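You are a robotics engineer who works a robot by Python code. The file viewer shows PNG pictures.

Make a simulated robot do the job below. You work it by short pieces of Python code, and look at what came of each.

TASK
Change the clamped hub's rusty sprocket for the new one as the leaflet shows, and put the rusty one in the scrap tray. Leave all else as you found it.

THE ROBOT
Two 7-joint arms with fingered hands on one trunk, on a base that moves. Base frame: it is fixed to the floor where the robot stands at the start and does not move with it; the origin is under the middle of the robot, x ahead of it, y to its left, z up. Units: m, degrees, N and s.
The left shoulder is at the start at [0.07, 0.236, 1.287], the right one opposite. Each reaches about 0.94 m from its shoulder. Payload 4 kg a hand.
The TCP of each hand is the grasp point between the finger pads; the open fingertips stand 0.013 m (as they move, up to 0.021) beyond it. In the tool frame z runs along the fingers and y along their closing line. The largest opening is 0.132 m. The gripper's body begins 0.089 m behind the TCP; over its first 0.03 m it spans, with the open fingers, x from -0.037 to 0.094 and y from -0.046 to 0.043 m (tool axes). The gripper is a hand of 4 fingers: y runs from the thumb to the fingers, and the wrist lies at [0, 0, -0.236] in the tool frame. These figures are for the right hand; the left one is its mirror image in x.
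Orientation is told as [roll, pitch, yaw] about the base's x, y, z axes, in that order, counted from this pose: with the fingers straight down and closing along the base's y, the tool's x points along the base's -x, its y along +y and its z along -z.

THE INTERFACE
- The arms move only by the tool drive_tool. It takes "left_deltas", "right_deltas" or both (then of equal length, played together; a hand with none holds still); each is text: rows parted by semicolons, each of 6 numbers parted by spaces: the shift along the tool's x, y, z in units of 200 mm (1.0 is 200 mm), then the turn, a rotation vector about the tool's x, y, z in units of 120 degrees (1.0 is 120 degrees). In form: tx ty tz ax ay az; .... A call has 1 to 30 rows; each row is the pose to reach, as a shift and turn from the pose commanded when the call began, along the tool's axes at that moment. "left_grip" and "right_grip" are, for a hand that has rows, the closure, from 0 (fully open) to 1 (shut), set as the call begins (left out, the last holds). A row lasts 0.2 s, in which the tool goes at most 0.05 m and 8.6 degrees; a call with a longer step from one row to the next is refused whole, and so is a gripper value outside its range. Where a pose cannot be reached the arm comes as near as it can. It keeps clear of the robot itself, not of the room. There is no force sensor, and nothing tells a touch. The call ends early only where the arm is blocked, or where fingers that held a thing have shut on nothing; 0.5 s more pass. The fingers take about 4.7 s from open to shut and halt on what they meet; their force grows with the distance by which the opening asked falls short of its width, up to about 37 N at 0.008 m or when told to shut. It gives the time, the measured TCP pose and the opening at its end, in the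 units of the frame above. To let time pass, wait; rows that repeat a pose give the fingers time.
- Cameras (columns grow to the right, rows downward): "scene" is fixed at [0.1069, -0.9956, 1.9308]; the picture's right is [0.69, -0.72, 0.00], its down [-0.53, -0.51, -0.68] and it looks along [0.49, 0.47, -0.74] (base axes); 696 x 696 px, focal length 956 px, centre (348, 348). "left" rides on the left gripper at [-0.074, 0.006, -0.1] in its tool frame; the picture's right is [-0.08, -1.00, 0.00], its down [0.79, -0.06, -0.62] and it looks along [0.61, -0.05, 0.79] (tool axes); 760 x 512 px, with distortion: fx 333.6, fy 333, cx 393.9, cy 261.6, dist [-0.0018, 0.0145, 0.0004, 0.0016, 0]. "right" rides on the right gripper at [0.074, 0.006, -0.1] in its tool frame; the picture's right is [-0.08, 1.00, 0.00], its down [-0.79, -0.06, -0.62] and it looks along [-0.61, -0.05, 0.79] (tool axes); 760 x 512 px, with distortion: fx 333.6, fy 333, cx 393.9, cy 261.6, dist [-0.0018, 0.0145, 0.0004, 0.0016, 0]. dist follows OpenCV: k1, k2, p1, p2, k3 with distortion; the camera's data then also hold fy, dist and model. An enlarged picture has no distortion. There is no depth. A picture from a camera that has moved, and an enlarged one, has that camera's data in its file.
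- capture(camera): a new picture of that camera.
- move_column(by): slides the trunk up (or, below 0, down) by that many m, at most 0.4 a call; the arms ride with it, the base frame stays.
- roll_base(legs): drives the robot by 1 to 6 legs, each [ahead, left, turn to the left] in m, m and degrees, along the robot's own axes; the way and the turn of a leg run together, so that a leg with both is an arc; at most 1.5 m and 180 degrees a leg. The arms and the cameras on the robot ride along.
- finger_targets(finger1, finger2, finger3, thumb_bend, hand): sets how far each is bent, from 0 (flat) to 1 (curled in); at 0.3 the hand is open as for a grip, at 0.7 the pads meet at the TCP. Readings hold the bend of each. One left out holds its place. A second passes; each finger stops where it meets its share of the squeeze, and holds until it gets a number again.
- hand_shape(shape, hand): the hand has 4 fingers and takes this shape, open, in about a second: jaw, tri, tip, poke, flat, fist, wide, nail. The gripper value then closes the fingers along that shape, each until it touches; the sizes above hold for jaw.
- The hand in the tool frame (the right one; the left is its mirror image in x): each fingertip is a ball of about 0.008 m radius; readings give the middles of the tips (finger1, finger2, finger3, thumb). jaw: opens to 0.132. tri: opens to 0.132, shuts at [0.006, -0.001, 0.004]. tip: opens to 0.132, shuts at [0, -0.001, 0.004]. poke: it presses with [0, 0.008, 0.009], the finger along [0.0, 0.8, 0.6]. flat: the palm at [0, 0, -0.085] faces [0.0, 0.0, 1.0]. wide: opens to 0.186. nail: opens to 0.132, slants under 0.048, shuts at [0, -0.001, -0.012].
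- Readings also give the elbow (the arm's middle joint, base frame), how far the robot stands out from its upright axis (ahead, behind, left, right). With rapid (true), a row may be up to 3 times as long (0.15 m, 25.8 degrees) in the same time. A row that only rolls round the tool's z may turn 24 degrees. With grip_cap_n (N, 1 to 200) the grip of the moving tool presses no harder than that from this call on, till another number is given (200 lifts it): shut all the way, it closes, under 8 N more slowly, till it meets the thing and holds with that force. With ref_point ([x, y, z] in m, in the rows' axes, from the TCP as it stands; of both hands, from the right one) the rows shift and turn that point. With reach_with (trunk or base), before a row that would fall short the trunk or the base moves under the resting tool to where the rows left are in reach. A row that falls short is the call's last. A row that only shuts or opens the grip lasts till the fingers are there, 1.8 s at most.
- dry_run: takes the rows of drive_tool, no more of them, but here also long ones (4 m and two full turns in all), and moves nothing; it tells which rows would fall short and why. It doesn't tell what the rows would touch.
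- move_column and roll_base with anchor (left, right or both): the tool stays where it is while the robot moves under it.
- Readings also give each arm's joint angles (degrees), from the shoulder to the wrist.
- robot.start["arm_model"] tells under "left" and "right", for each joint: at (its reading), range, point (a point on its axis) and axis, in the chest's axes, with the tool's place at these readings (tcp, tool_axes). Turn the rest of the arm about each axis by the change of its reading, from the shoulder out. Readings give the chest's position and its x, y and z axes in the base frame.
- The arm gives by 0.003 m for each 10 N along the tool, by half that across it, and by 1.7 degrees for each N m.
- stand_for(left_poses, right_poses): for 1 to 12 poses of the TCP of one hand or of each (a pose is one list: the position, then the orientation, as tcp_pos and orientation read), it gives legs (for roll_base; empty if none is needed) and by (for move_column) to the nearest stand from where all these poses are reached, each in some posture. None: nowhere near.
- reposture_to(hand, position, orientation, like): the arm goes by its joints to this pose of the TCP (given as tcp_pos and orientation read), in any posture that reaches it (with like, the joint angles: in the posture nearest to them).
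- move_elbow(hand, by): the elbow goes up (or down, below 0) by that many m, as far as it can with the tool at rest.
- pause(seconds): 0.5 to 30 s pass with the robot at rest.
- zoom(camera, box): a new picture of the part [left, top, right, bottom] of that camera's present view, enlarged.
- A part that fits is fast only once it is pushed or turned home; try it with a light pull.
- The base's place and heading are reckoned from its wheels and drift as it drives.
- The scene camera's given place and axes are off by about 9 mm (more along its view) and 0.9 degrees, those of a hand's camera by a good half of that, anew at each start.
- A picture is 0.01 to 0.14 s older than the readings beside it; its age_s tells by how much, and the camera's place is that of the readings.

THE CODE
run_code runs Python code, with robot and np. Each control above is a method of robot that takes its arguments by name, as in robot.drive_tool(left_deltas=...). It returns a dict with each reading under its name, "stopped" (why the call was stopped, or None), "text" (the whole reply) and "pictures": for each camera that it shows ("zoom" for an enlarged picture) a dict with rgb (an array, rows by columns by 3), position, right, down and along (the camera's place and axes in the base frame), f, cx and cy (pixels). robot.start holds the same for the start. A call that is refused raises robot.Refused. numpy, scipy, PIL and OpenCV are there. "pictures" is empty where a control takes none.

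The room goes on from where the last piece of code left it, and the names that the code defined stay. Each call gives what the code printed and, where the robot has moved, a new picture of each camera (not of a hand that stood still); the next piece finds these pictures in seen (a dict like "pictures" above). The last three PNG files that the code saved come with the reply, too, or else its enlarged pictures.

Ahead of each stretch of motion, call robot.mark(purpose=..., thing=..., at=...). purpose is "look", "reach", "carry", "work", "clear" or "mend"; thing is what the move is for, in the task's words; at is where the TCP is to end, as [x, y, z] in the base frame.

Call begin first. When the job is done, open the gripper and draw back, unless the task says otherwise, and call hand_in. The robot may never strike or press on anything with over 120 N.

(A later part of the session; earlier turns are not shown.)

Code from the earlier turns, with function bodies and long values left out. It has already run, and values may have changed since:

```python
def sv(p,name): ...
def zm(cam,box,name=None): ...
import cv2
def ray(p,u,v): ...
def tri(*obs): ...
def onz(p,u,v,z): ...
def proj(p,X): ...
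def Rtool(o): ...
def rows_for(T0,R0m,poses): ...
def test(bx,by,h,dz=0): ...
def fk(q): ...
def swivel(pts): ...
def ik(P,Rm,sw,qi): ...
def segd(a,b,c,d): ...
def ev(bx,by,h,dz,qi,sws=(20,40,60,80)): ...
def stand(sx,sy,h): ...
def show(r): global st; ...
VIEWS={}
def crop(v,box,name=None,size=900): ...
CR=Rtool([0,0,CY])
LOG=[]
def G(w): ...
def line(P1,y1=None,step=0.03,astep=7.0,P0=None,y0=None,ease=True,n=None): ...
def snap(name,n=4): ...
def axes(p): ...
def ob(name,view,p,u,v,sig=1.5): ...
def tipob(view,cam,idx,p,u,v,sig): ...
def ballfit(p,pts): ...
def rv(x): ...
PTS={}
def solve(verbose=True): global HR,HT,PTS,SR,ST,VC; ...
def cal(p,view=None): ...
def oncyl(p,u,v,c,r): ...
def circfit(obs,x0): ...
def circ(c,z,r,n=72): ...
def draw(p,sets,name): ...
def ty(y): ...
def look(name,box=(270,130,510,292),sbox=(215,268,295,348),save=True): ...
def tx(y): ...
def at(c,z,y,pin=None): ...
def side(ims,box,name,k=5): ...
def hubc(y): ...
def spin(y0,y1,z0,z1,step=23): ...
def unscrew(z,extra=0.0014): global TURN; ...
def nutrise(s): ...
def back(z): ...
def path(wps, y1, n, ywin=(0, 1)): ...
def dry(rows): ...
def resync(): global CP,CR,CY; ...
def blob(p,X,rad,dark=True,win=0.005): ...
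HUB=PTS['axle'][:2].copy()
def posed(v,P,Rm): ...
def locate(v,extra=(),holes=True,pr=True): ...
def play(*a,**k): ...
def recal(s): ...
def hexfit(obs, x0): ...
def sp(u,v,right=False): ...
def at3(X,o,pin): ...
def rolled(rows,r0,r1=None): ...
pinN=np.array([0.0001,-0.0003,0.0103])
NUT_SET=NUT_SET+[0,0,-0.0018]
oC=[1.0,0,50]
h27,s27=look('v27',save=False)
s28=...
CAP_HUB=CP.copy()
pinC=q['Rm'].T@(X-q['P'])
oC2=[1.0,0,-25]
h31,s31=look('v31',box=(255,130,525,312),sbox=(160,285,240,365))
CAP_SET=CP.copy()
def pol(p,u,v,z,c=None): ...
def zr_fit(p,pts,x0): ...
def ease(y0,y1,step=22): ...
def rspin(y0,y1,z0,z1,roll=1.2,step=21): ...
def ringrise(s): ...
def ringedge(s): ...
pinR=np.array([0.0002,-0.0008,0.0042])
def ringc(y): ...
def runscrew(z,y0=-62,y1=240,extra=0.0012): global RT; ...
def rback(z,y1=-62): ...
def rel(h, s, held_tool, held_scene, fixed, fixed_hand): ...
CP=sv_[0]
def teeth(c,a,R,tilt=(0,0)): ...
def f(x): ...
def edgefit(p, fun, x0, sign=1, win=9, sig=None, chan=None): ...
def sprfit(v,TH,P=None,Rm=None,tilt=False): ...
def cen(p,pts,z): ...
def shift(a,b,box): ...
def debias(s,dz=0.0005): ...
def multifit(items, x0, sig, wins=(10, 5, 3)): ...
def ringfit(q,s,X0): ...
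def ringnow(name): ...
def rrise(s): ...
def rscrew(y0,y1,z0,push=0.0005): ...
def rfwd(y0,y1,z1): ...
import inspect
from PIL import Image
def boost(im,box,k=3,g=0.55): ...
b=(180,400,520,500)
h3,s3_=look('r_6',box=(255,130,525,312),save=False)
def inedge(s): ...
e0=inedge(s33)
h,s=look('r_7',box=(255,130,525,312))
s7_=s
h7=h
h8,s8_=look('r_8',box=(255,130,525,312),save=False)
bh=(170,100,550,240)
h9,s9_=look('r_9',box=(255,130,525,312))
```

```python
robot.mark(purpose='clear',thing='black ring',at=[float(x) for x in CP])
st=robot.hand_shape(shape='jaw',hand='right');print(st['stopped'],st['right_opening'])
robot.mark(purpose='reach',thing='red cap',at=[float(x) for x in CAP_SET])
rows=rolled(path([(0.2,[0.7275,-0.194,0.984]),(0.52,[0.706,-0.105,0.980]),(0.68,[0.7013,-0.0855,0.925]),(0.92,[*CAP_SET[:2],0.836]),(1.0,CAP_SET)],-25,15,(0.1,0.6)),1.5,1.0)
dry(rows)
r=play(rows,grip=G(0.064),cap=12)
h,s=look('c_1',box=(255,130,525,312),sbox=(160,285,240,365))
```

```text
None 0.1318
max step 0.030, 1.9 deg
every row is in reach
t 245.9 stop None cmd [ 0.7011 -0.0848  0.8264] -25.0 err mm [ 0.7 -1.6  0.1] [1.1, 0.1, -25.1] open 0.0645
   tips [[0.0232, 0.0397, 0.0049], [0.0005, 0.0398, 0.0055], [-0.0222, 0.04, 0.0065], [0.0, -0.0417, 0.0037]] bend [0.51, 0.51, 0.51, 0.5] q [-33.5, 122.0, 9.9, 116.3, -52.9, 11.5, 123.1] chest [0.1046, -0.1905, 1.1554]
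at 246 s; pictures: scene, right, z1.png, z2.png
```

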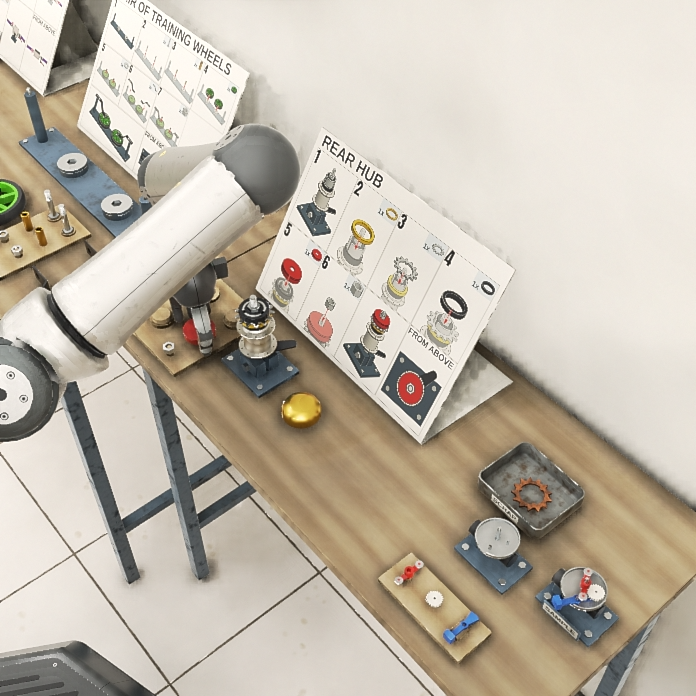

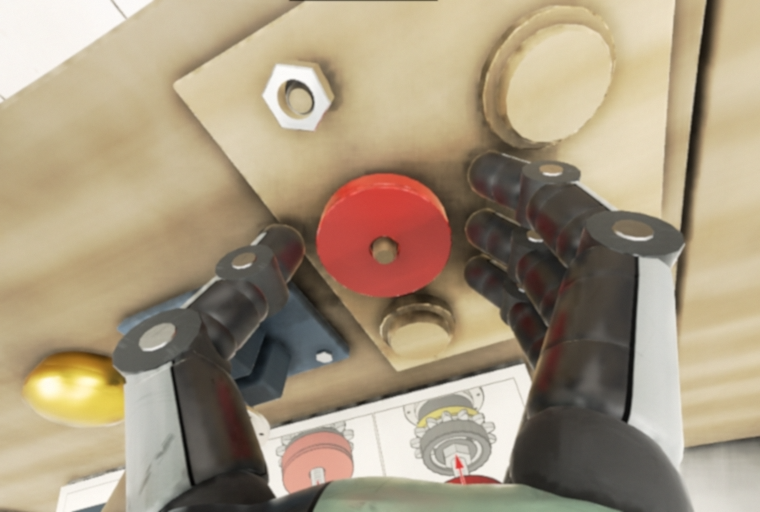

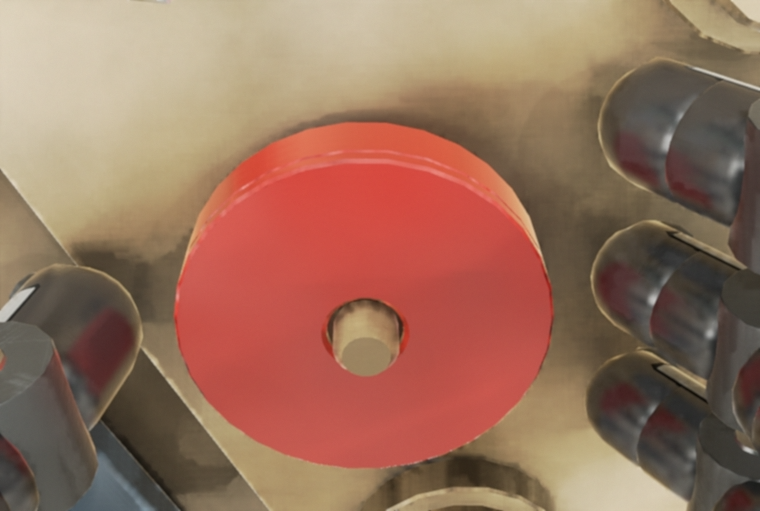

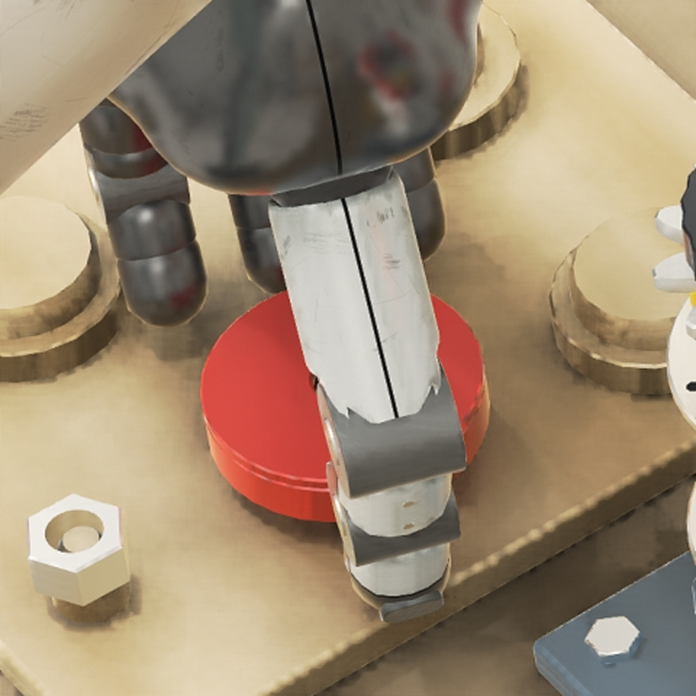

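```python
r=play([(CAP_SET,oC2)],grip=1.0,cap=12)
assert 0.035<r['right_opening']<0.05
robot.mark(purpose='carry',thing='red cap, onto the axle',at=[float(x) for x in CAP_HUB])
rows=rolled(path([(0.08,[*CAP_SET[:2],0.834]),(0.18,[*CAP_SET[:2],0.856]),(0.48,[0.705,-0.101,0.972]),(0.68,[0.722,-0.172,0.988]),(0.86,[*CAP_HUB[:2],0.980]),(1.0,[*CAP_HUB[:2],0.9615])],50,17,(0.2,0.86)),1.0,1.0)
dry(rows)
r=play(rows)
h,s=look('c_2',box=(255,130,525,312))
```

```text
t 248.2 stop None cmd [ 0.7011 -0.0848  0.8264] -25 err mm [ 0.8 -1.3  0. ] [1.1, 0.1, -25.1] open 0.0393
   tips [[0.0232, 0.0183, 0.005], [-0.0003, 0.0305, 0.0046], [-0.023, 0.0194, 0.0065], [0.0004, -0.0344, 0.0039]] bend [0.64, 0.57, 0.62, 0.55] q [-33.6, 122.0, 9.9, 116.3, -52.9, 11.4, 123.1] chest [0.1047, -0.1903, 1.1553]
max step 0.028, 7.4 deg
every row is in reach
t 252.1 stop None cmd [ 0.7282 -0.1986  0.9615] 50.0 err mm [-0.2  0.2  0.2] [0.9, 0.2, 49.8] open 0.0396
   tips [[0.0232, 0.0183, 0.005], [-0.0003, 0.0305, 0.0046], [-0.023, 0.0194, 0.0065], [0.0001, -0.0346, 0.0034]] bend [0.64, 0.57, 0.63, 0.55] q [8.0, 128.7, -19.6, 118.2, -62.0, 29.8, 31.4] chest [0.1043, -0.191, 1.1555]
at 252 s; pictures: scene, right, z1.png, z2.png
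```

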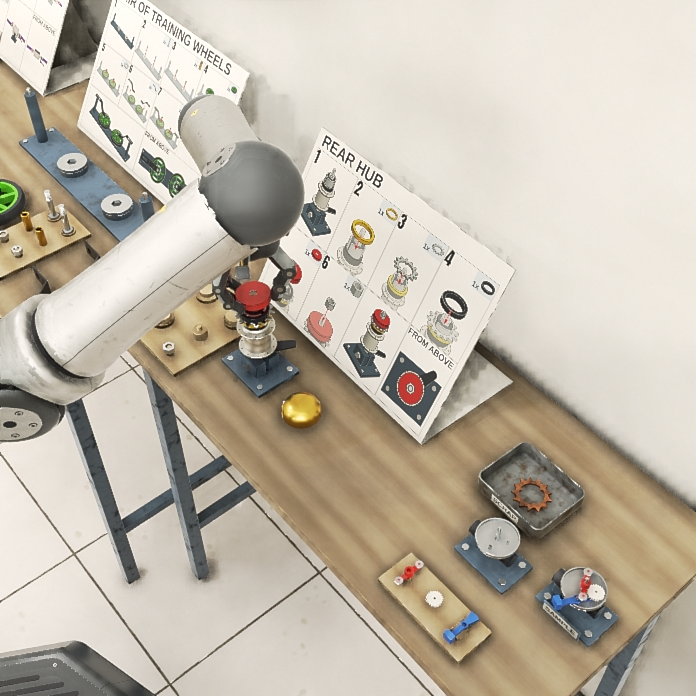

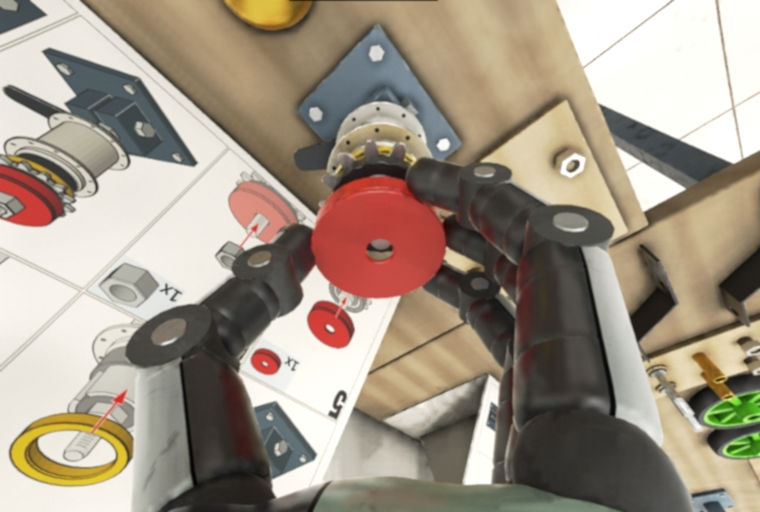

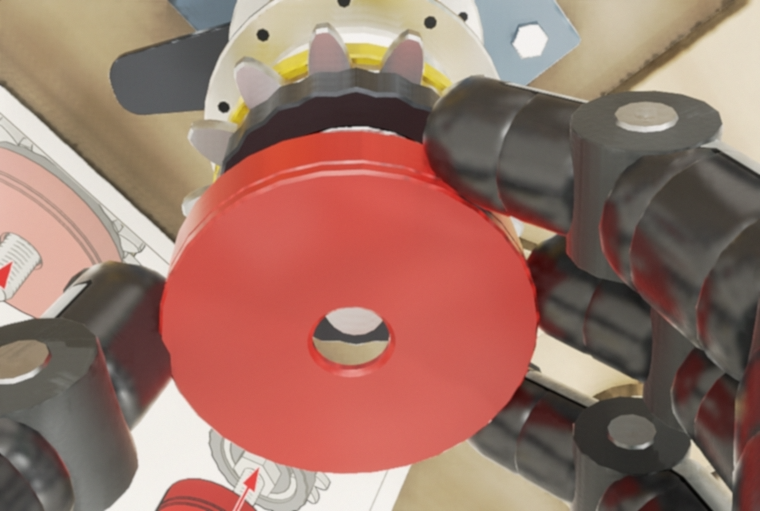

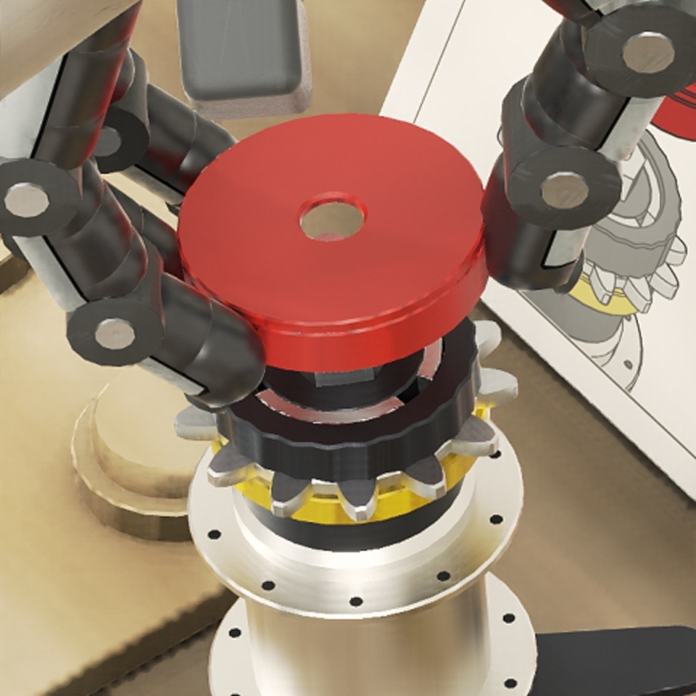

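```python
q=locate(VIEWS['c_2'])
sd=debias(s)
X,res=tri((q,351,342),(sd,333,216));print(X,res,(X[:2]-HUB)*1000)
print('in tool',q['Rm'].T@(X-q['P'])*1000)
draw(q,[circ(X,X[2],0.0058),circ(X,X[2],0.024,144),circ(HUB,0.9572,0.004),circ(X,X[2]-0.0105,0.025,144)],'z1.png')
draw(sd,[circ(X,X[2],0.0058),circ(X,X[2],0.024,144),circ(HUB,0.9572,0.004),circ(X,X[2]-0.0105,0.025,144)],'z2.png')
```

```text
n 3 res 1.2 P [ 0.7271 -0.1981  0.9614] P-cmd [-1.   0.5 -0.1] rot [-0.21  0.07 -0.24] axle in tool [-0.3 -1.7  4.1]
[ 0.7292 -0.1993  0.9648] [0.0003, 0.0003] [ 0.7024 -0.3989]
in tool [-0.3978 -2.3502 -3.4706]
at 252 s; pictures: z1.png, z2.png
```

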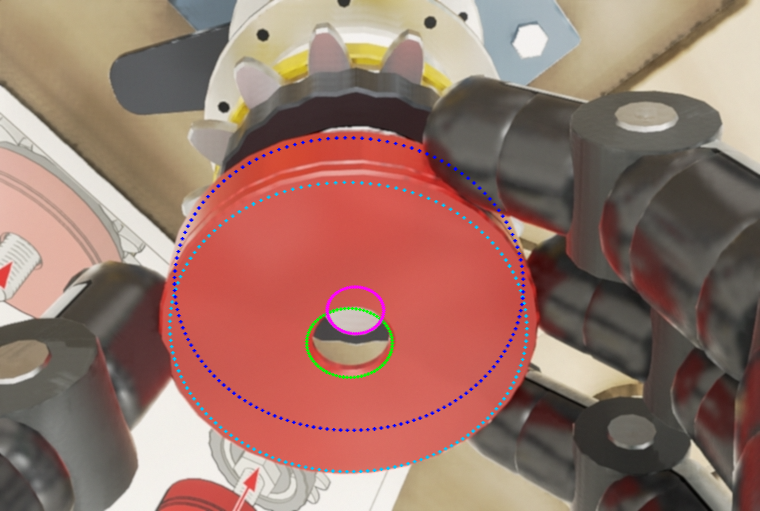

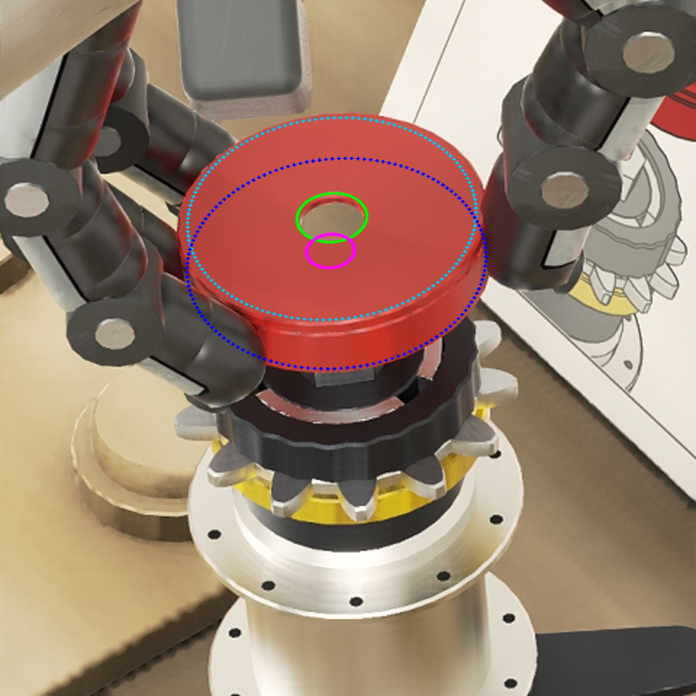

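```python
c=CAP_HUB[:2]+[-0.0006,0.00045]
r=play([([*c,z],oC) for z in (0.960,0.957,0.953,0.949,0.945,0.9425,0.9410)])
h,s=look('c_3',box=(255,130,525,312))
Image.fromarray(np.hstack([s28['rgb'],s['rgb']])).save('z2.png')
```

```text
t 253.9 stop None cmd [ 0.7276 -0.1981  0.941 ] 50 err mm [ 0.  -0.5  0.6] [0.9, 0.2, 49.7] open 0.0396
   tips [[0.0232, 0.0183, 0.005], [-0.0003, 0.0305, 0.0046], [-0.0231, 0.021, 0.0045], [0.0001, -0.0346, 0.0034]] bend [0.64, 0.57, 0.63, 0.55] q [6.9, 126.7, -20.6, 118.6, -61.0, 27.0, 31.9] chest [0.1027, -0.1898, 1.155]
at 254 s; pictures: scene, right, z1.png, z2.png
```

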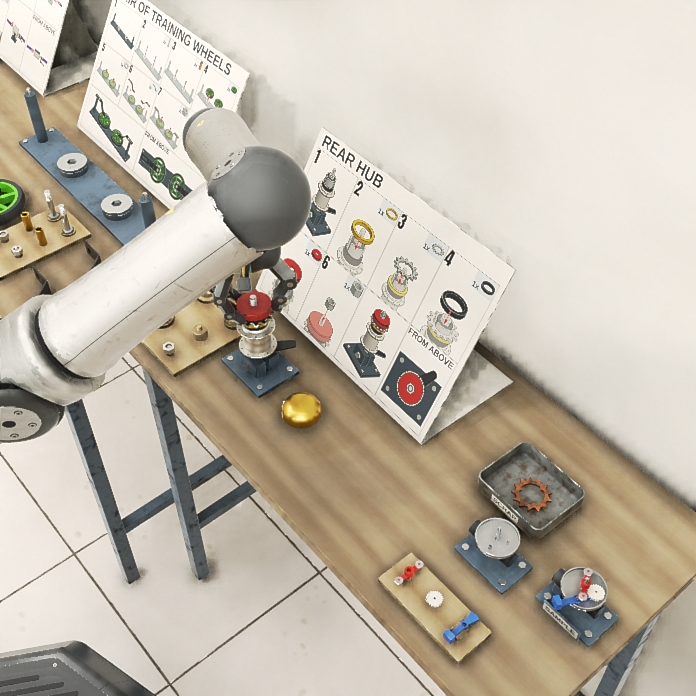

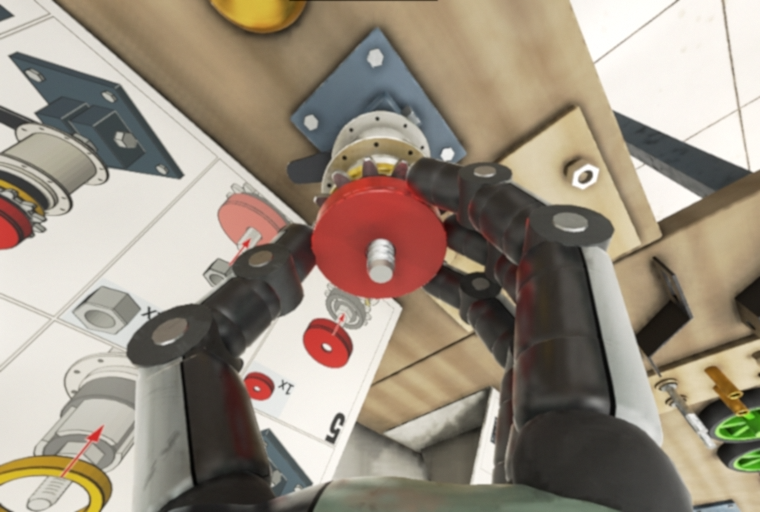

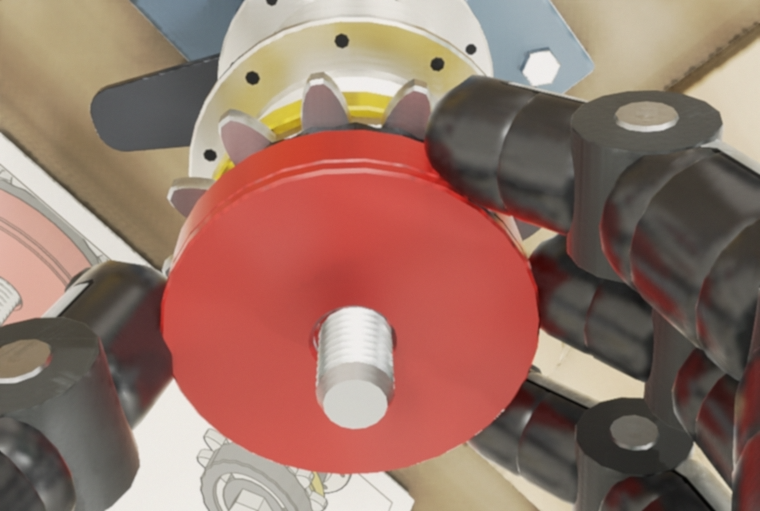

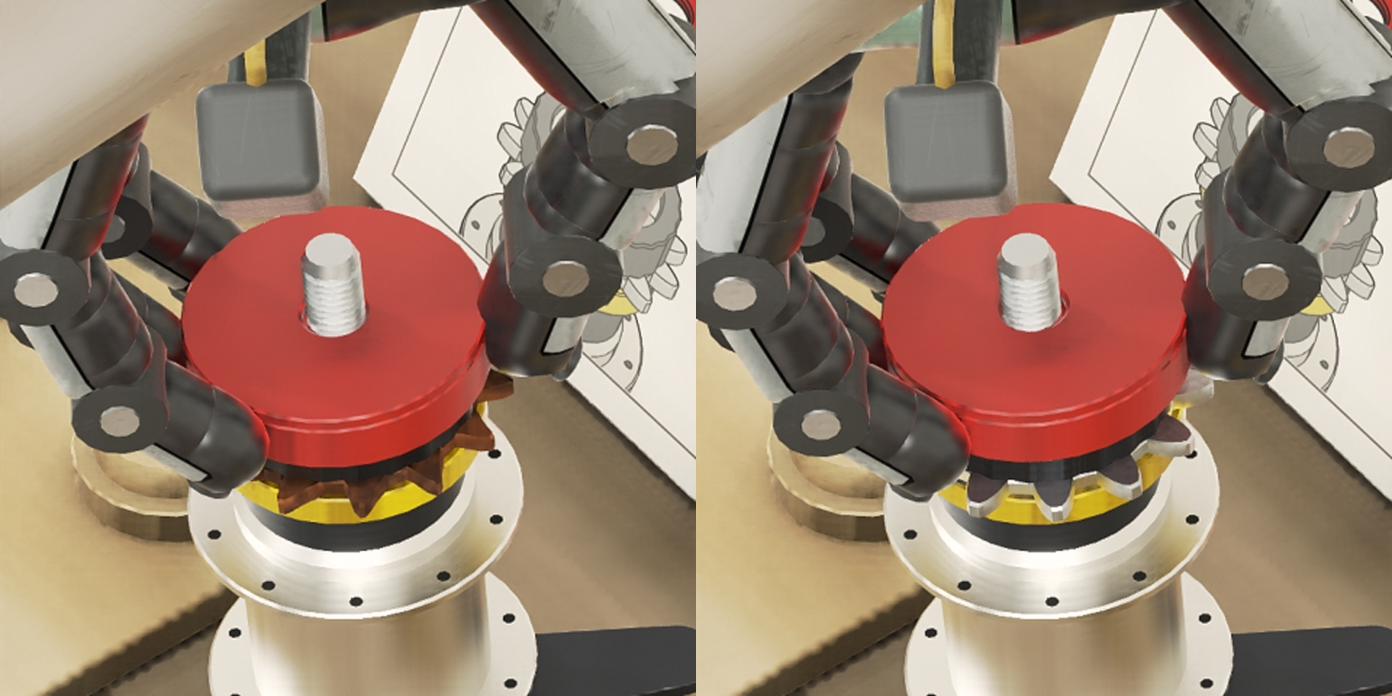

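```python
c=c+[-0.0005,0.0002]
r=play([([*c,z],oC) for z in (0.9400,0.9390)])
h,sa=look('c_4',box=(255,130,525,312))
robot.mark(purpose='clear',thing='red cap',at=[float(x) for x in CP])
st=robot.hand_shape(shape='tip',hand='right');print(st['stopped'],st['right_opening'])
h,s=look('c_5',box=(255,130,525,312))
Image.fromarray(np.hstack([x['rgb'][150:600,120:560] for x in (s27,sa,s)])).save('z2.png')
for i,l in enumerate(LOG[:27]):
    t=np.array(l[5]); print(i,np.round(l[0],4),round(l[1]),l[2],l[3],l[4],t[1],t[3])
```

```text
t 254.6 stop None cmd [ 0.7271 -0.1979  0.939 ] 50 err mm [ 0.7 -1.9 -0.2] [0.9, 0.2, 49.7] open 0.0391
   tips [[0.0232, 0.0183, 0.005], [-0.0003, 0.0305, 0.0046], [-0.0231, 0.021, 0.0045], [0.0005, -0.034, 0.0035]] bend [0.64, 0.57, 0.63, 0.55] q [6.8, 126.6, -20.6, 118.7, -60.9, 26.8, 32.1] chest [0.1029, -0.1901, 1.155]
None 0.1306
0 [ 0.738 -0.199  0.978] 24 [0.7377, -0.2, 0.9787] [0.1, 0.3, 23.6] 0.0453 [-0.0002  0.0296  0.0054] [-0.0002 -0.0329  0.0038]
1 [ 0.7291 -0.1975  0.9545] 24 [0.7284, -0.1955, 0.9572] [0.4, 0.0, 24.1] 0.0255 [-0.0006  0.0203  0.0045] [-0.0001 -0.0212  0.0031]
2 [ 0.7296 -0.1986  0.9554] 24 [0.729, -0.1996, 0.9561] [0.3, 0.0, 24.1] 0.014 [0.0009 0.013  0.0055] [ 0.0001 -0.0164  0.0029]
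3 [ 0.7296 -0.1986  0.9604] 24 [0.7304, -0.1975, 0.9629] [0.3, 0.0, 24.3] 0.0113 [0.0002 0.0108 0.0028] [ 0.0005 -0.0123  0.0017]
4 [ 0.7292 -0.1981  0.955 ] 24 [0.7292, -0.1978, 0.9566] [0.1, -0.1, 24.2] 0.0237 [0.0006 0.0191 0.0052] [ 0.0002 -0.0216  0.0032]
5 [ 0.7288 -0.1991  0.9547] 69 [0.7276, -0.1981, 0.9563] [0.2, -0.1, 69.2] 0.0144 [0.0002 0.0126 0.0047] [ 0.0003 -0.0162  0.0027]
6 [ 0.7306 -0.2     0.9554] 239 [0.7286, -0.2004, 0.9569] [-0.4, -0.4, -120.5] 0.0144 [0.0002 0.0126 0.0047] [ 0.0003 -0.0162  0.0027]
7 [ 0.7306 -0.2     0.9566] 239 [0.7285, -0.2005, 0.9571] [-0.4, -0.3, -120.4] 0.0144 [-0.0001  0.0113  0.005 ] [ 0.0003 -0.0162  0.0027]
8 [ 0.73   -0.1988  0.9562] -61 [0.7298, -0.1975, 0.9569] [-0.4, -0.1, -60.9] 0.0252 [-0.0001  0.0215  0.0055] [-0.0002 -0.0235  0.0045]
9 [ 0.7294 -0.2001  0.9575] 239 [0.7288, -0.1997, 0.9571] [-0.2, -0.3, -120.5] 0.0135 [0.0003 0.0127 0.0048] [-0.0004 -0.0155  0.0032]
10 [ 0.73   -0.1996  0.9568] -62 [0.7297, -0.1978, 0.9588] [-0.2, -0.2, -62.2] 0.0272 [-0.0001  0.0209  0.005 ] [ 0.0002 -0.0234  0.0028]
11 [ 0.7294 -0.2001  0.9582] 239 [0.7284, -0.1994, 0.9588] [-0.1, -0.3, -120.6] 0.014 [0.     0.0144 0.0047] [-0.0001 -0.0155  0.0031]
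12 [ 0.73   -0.1996  0.9568] -62 [0.7306, -0.1978, 0.9579] [-0.3, 0.0, -62.0] 0.0276 [-0.0001  0.021   0.0043] [ 0.0001 -0.0227  0.0029]
13 [ 0.7294 -0.2001  0.9582] 239 [0.7297, -0.1994, 0.9584] [0.0, -0.4, -120.8] 0.0128 [0.0002 0.0134 0.0045] [-0.0002 -0.0167  0.0032]
14 [ 0.6442 -0.0795  0.8356] 60 [0.7274, -0.1992, 0.9803] [-0.1, -0.2, -124.0] 0.0002 [0.0004 0.0061 0.0051] [-0.0004 -0.0101  0.0033]
15 [ 0.7296 -0.1991  0.956 ] -3 [0.7294, -0.2, 0.9559] [0.0, 0.1, -3.2] 0.0285 [0.0002 0.0211 0.0052] [ 0.     -0.0224  0.0032]
16 [ 0.7284 -0.1987  0.9594] 48 [0.7316, -0.194, 0.9589] [0.1, -0.7, 48.3] 0.0136 [0.0005 0.0116 0.0033] [-0.0001 -0.0142  0.0015]
17 [ 0.729  -0.1988  0.9563] 17 [0.7288, -0.199, 0.9562] [-0.2, 0.0, 16.9] 0.0252 [-0.0003  0.0206  0.0056] [-0.0004 -0.0219  0.0043]
18 [ 0.728  -0.1991  0.9563] 53 [0.7285, -0.1993, 0.9562] [0.0, 0.0, 52.6] 0.0267 [-0.0003  0.0206  0.0056] [-0.0004 -0.0221  0.003 ]
19 [ 0.728  -0.1991  0.9563] 53 [0.7278, -0.2, 0.9564] [0.0, -0.1, 52.7] 0.0152 [0.0003 0.0126 0.0044] [-0.0006 -0.015   0.0028]
20 [ 0.7282 -0.1993  0.9593] 53 [0.7278, -0.1995, 0.9579] [2.4, 0.4, 52.7] 0.0151 [0.0003 0.0126 0.0044] [ 0.0001 -0.0158  0.0026]
21 [ 0.7282 -0.1993  0.9628] 53 [0.7286, -0.1996, 0.9625] [2.6, 0.3, 52.8] 0.0151 [0.0003 0.0126 0.0044] [-0.0003 -0.0159  0.0039]
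22 [ 0.6444 -0.0811  0.8374] 53 [0.6442, -0.0813, 0.8348] [2.8, 0.0, 52.8] 0.0151 [0.0003 0.0126 0.0044] [-0.0003 -0.0159  0.0039]
23 [ 0.644  -0.0808  0.8294] 53 [0.6443, -0.0805, 0.8279] [2.8, 0.0, 52.7] 0.0151 [0.0003 0.0126 0.0044] [-0.0003 -0.0159  0.0039]
24 [ 0.644  -0.0808  0.8281] 53 [0.6449, -0.0807, 0.8284] [2.8, -0.1, 52.7] 0.0151 [0.0003 0.0126 0.0044] [-0.0003 -0.0159  0.0039]
25 [ 0.644  -0.0808  0.8631] 53 [0.6448, -0.0805, 0.8609] [0.9, 0.3, 52.8] 0.042 [0.0005 0.0274 0.0046] [ 0.     -0.0299  0.0028]
26 [ 0.7285 -0.1994  0.965 ] 50 [0.7287, -0.2003, 0.9629] [1.0, 0.2, 50.2] 0.0686 [-0.0002  0.0414  0.0046] [ 0.0002 -0.0439  0.0039]
at 256 s; pictures: scene, right, z1.png, z2.png
```

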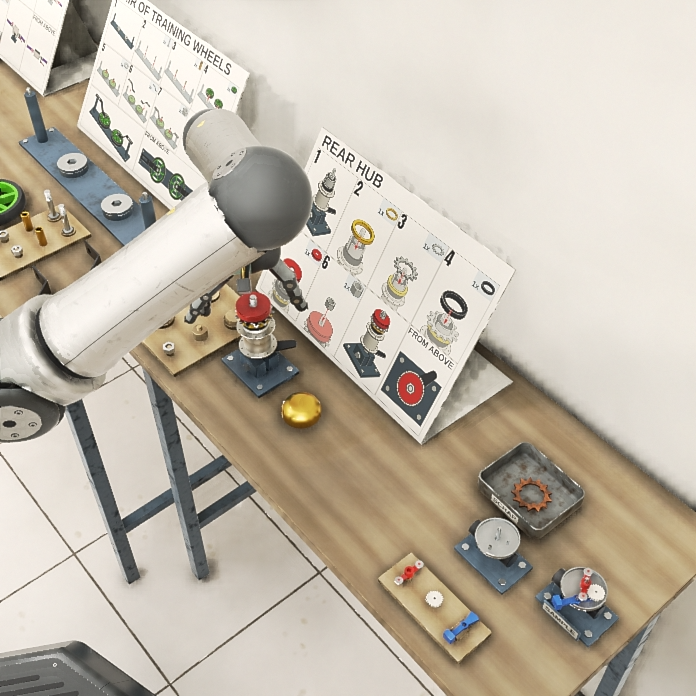

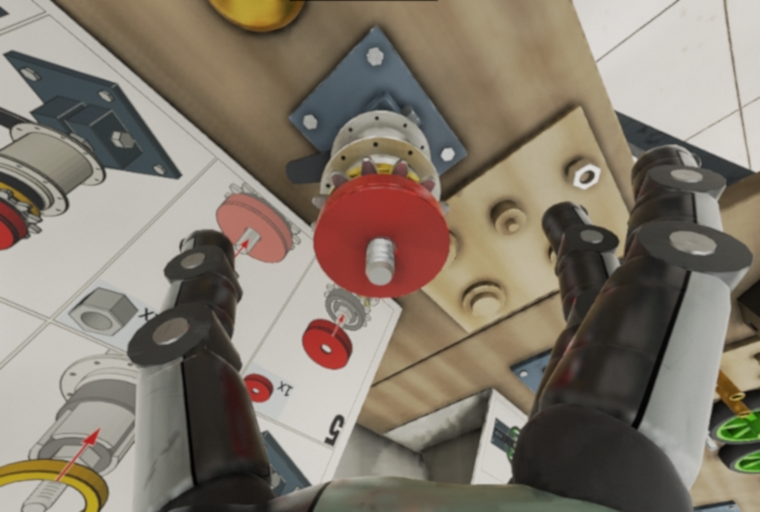

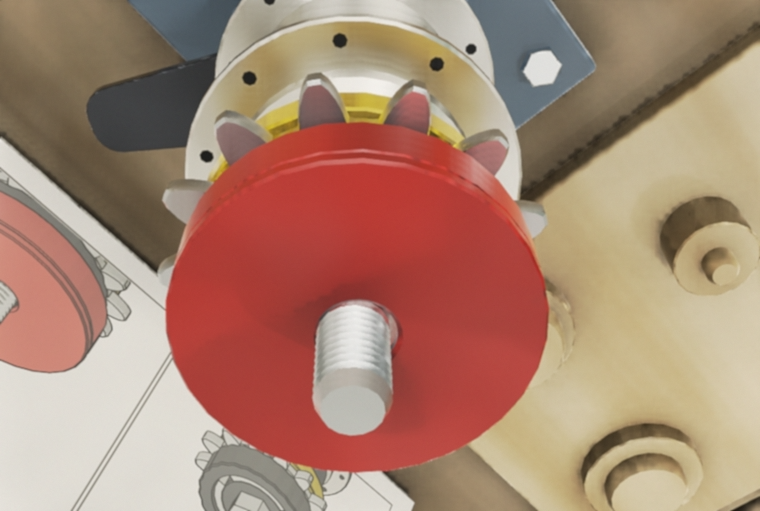

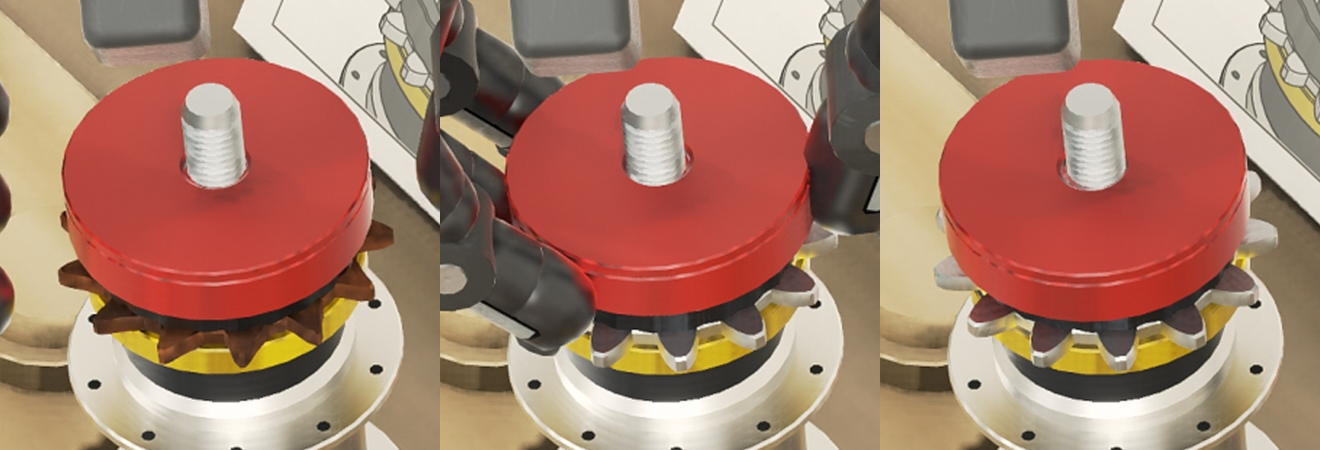

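```python
robot.mark(purpose='reach',thing='axle nut',at=[0.644,-0.0808,0.8275])
N=[0.6442,-0.0808]
rows=rolled(path([(0.13,[0.726,-0.196,0.982]),(0.42,[0.668,-0.113,0.982]),(0.62,[0.646,-0.083,0.935]),(0.80,[*N,0.872]),(0.94,[*N,0.835]),(1.0,[*N,0.8285])],173,22,(0.06,0.81)),1.0,2.5)
dry(rows)
r=play(rows,grip=G(0.028),cap=15)
h,s=look('n_1',sbox=(135,305,205,375))
Image.fromarray(np.vstack([VIEWS['v24']['rgb'],h['rgb']])).save('z1.png')
```

```text
max step 0.022, 8.3 deg
every row is in reach
t 260.3 stop None cmd [ 0.6442 -0.0808  0.8285] 173.0 err mm [0.7 0.8 0.7] [2.4, -0.1, 172.8] open 0.0287
   tips [[0.0223, 0.1014, -0.0125], [0.0005, 0.0219, 0.0052], [-0.0224, 0.1004, -0.0099], [0.0, -0.0236, 0.0022]] bend [0.01, 0.62, 0.03, 0.61] q [-34.3, 132.3, 8.3, 124.4, -46.4, 12.2, -62.6] chest [0.1037, -0.1897, 1.1567]
at 260 s; pictures: scene, right, z2.png, z1.png
```

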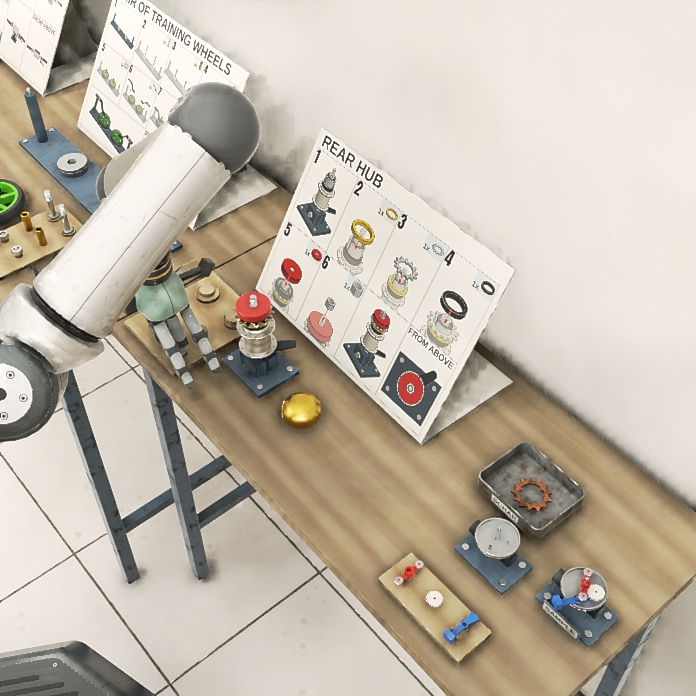

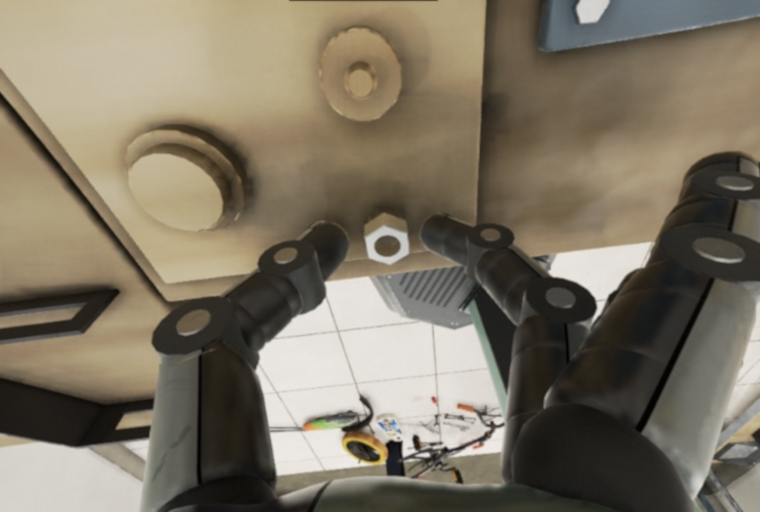

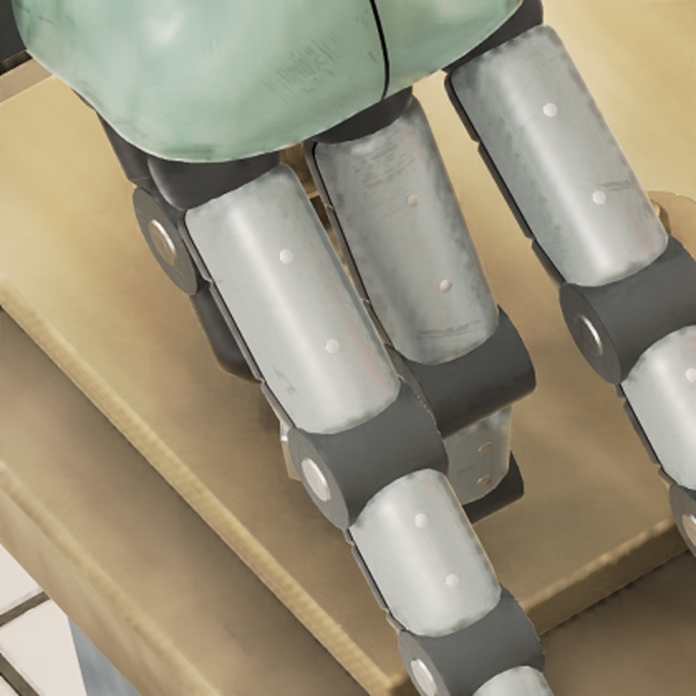

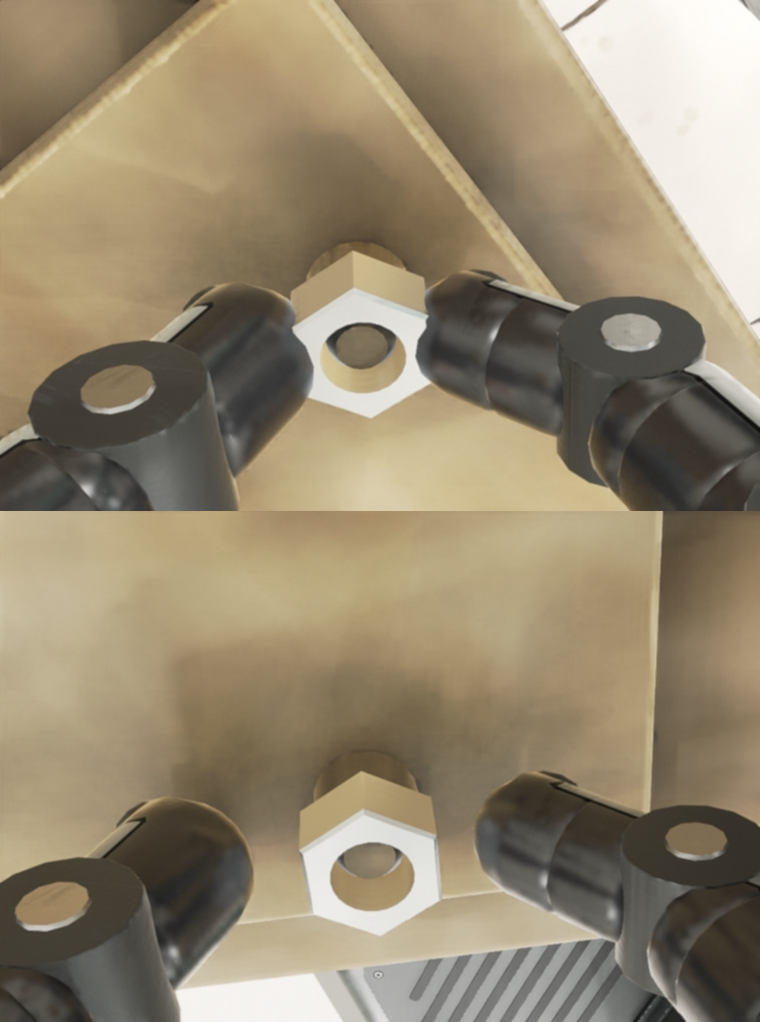

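```python
hw,sw=look('n_1w',box=(110,0,630,350),sbox=(135,305,205,375),save=False)
draw(hw,[circ(PTS['cappeg'],0.8318,0.004),circ(PTS['ringA'],0.8241,0.0145),circ(PTS['nutpeg'],0.825,0.0051),circ(PTS['B1'],0.811,0.0045)],'z1.png')
def up(im,box,k): return cv2.resize(im[box[1]:box[3],box[0]:box[2]],None,fx=k,fy=k,interpolation=cv2.INTER_CUBIC)
Image.fromarray(np.hstack([up(VIEWS['v24']['rgb'],(280,235,455,435),4),up(h['rgb'],(280,235,455,435),4)])).save('z2.png')
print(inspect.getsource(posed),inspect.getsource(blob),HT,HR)
hc=cal(VIEWS['c_1'])
```

```text
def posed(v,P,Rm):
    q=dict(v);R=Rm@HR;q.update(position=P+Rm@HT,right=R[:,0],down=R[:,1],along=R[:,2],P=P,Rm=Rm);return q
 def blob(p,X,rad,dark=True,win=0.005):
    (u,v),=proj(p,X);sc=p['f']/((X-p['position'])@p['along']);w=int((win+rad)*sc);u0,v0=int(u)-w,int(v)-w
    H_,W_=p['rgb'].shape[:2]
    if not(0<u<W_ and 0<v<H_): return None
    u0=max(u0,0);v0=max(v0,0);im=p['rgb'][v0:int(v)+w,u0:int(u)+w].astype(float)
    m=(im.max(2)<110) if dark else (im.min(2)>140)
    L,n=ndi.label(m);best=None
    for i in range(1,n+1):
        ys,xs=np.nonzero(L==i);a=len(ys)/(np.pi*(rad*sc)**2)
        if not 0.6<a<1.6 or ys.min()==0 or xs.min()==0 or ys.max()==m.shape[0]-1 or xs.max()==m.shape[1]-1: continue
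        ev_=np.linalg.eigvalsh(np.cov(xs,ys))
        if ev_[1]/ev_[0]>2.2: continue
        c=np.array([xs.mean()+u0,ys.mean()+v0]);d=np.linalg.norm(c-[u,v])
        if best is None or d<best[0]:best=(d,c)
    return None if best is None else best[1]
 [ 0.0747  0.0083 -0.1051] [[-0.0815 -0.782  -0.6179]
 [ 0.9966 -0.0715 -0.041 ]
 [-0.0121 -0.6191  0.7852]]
at 260 s; pictures: z1.png, z2.png
```

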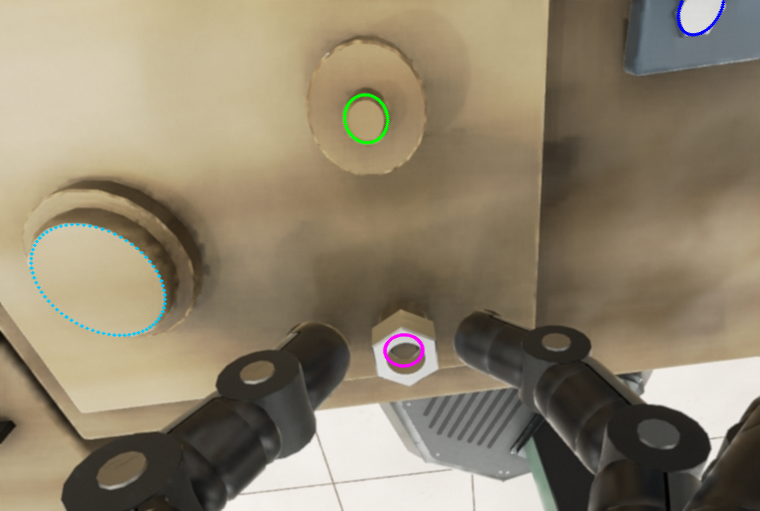

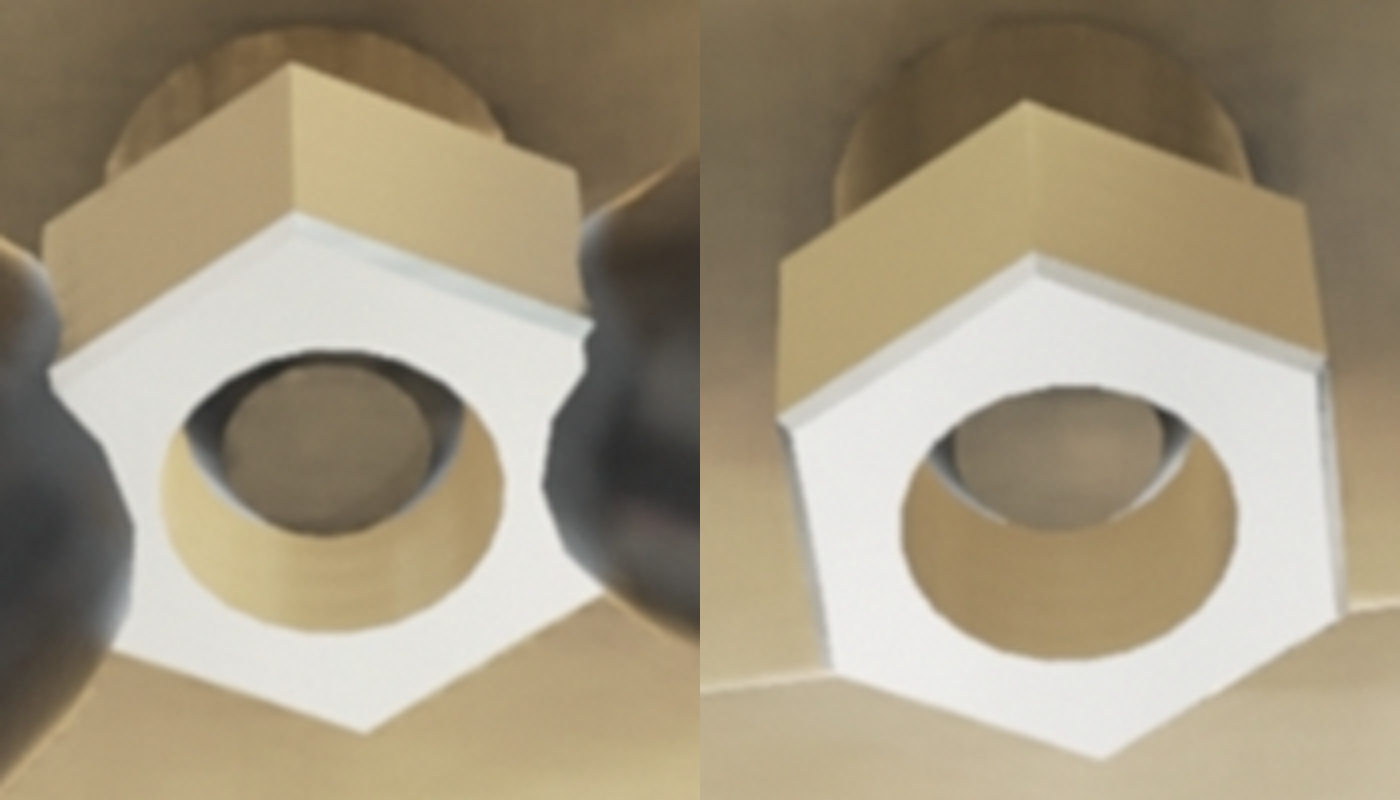

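```python
X,res=tri((h,372.4,365.4),(debias(s31),74.5,532));print(X,res)
Rm=Rtool(VIEWS['n_1']['o']);Ph=h['position']-Rm@HT
print(Ph,'nut top in tool',Rm.T@(X-Ph)*1000)
# scale-based
def nutscale(v,u,vv,w,D):
    p=posed(v,np.zeros(3),np.eye(3));o,d=ray(p,u,vv);depth=p['f']*D/w
    return (o+d*depth/(d@p['along']))*1000
for D in (0.0104,0.0106,0.0108): print(D,nutscale(VIEWS['v24'],363,357.5,85.75,D),nutscale(VIEWS['n_1'],372.4,365.4,84.2,D))
```

```text
[ 0.643  -0.0811  0.8267] [0.0002, 0.0002]
[ 0.6447 -0.0802  0.829 ] nut top in tool [-1.5963  0.9669  2.2876]
0.0104 [ 1.7183 -0.0048 -0.8577] [-0.482   0.9304  0.4428]
0.0106 [ 0.3158 -0.1637  1.1466] [-1.9268  0.7894  2.472 ]
0.0108 [-1.0867 -0.3227  3.1509] [-3.3717  0.6484  4.5013]
at 260 s; pictures: none, as the robot has not moved
```

```python
Pn=CP+CR@np.array([-0.0019,0.0009,0.0005]);oN=[2.5,0,173]
r=play([(Pn,oN)]*4,grip=1.0,cap=15)
h,s=look('n_2',sbox=(135,305,205,375),save=False)
Image.fromarray(np.hstack([up(VIEWS['v24']['rgb'],(280,235,455,435),4),up(h['rgb'],(280,235,455,435),4)])).save('z1.png')
```

```text
t 261.6 stop None cmd [ 0.6422 -0.0815  0.828 ] 173 err mm [ 1.7 -1.3  0.1] [2.4, -0.1, 172.8] open 0.0147
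   tips [[0.0233, 0.0977, -0.0084], [0.0003, 0.0118, 0.0063], [-0.023, 0.0996, -0.0086], [-0.0001, -0.0164, 0.0028]] bend [0.05, 0.68, 0.05, 0.65] q [-34.0, 132.2, 8.1, 125.0, -46.4, 11.8, -62.3] chest [0.1037, -0.1897, 1.1567]
at 262 s; pictures: scene, right, z1.png
```

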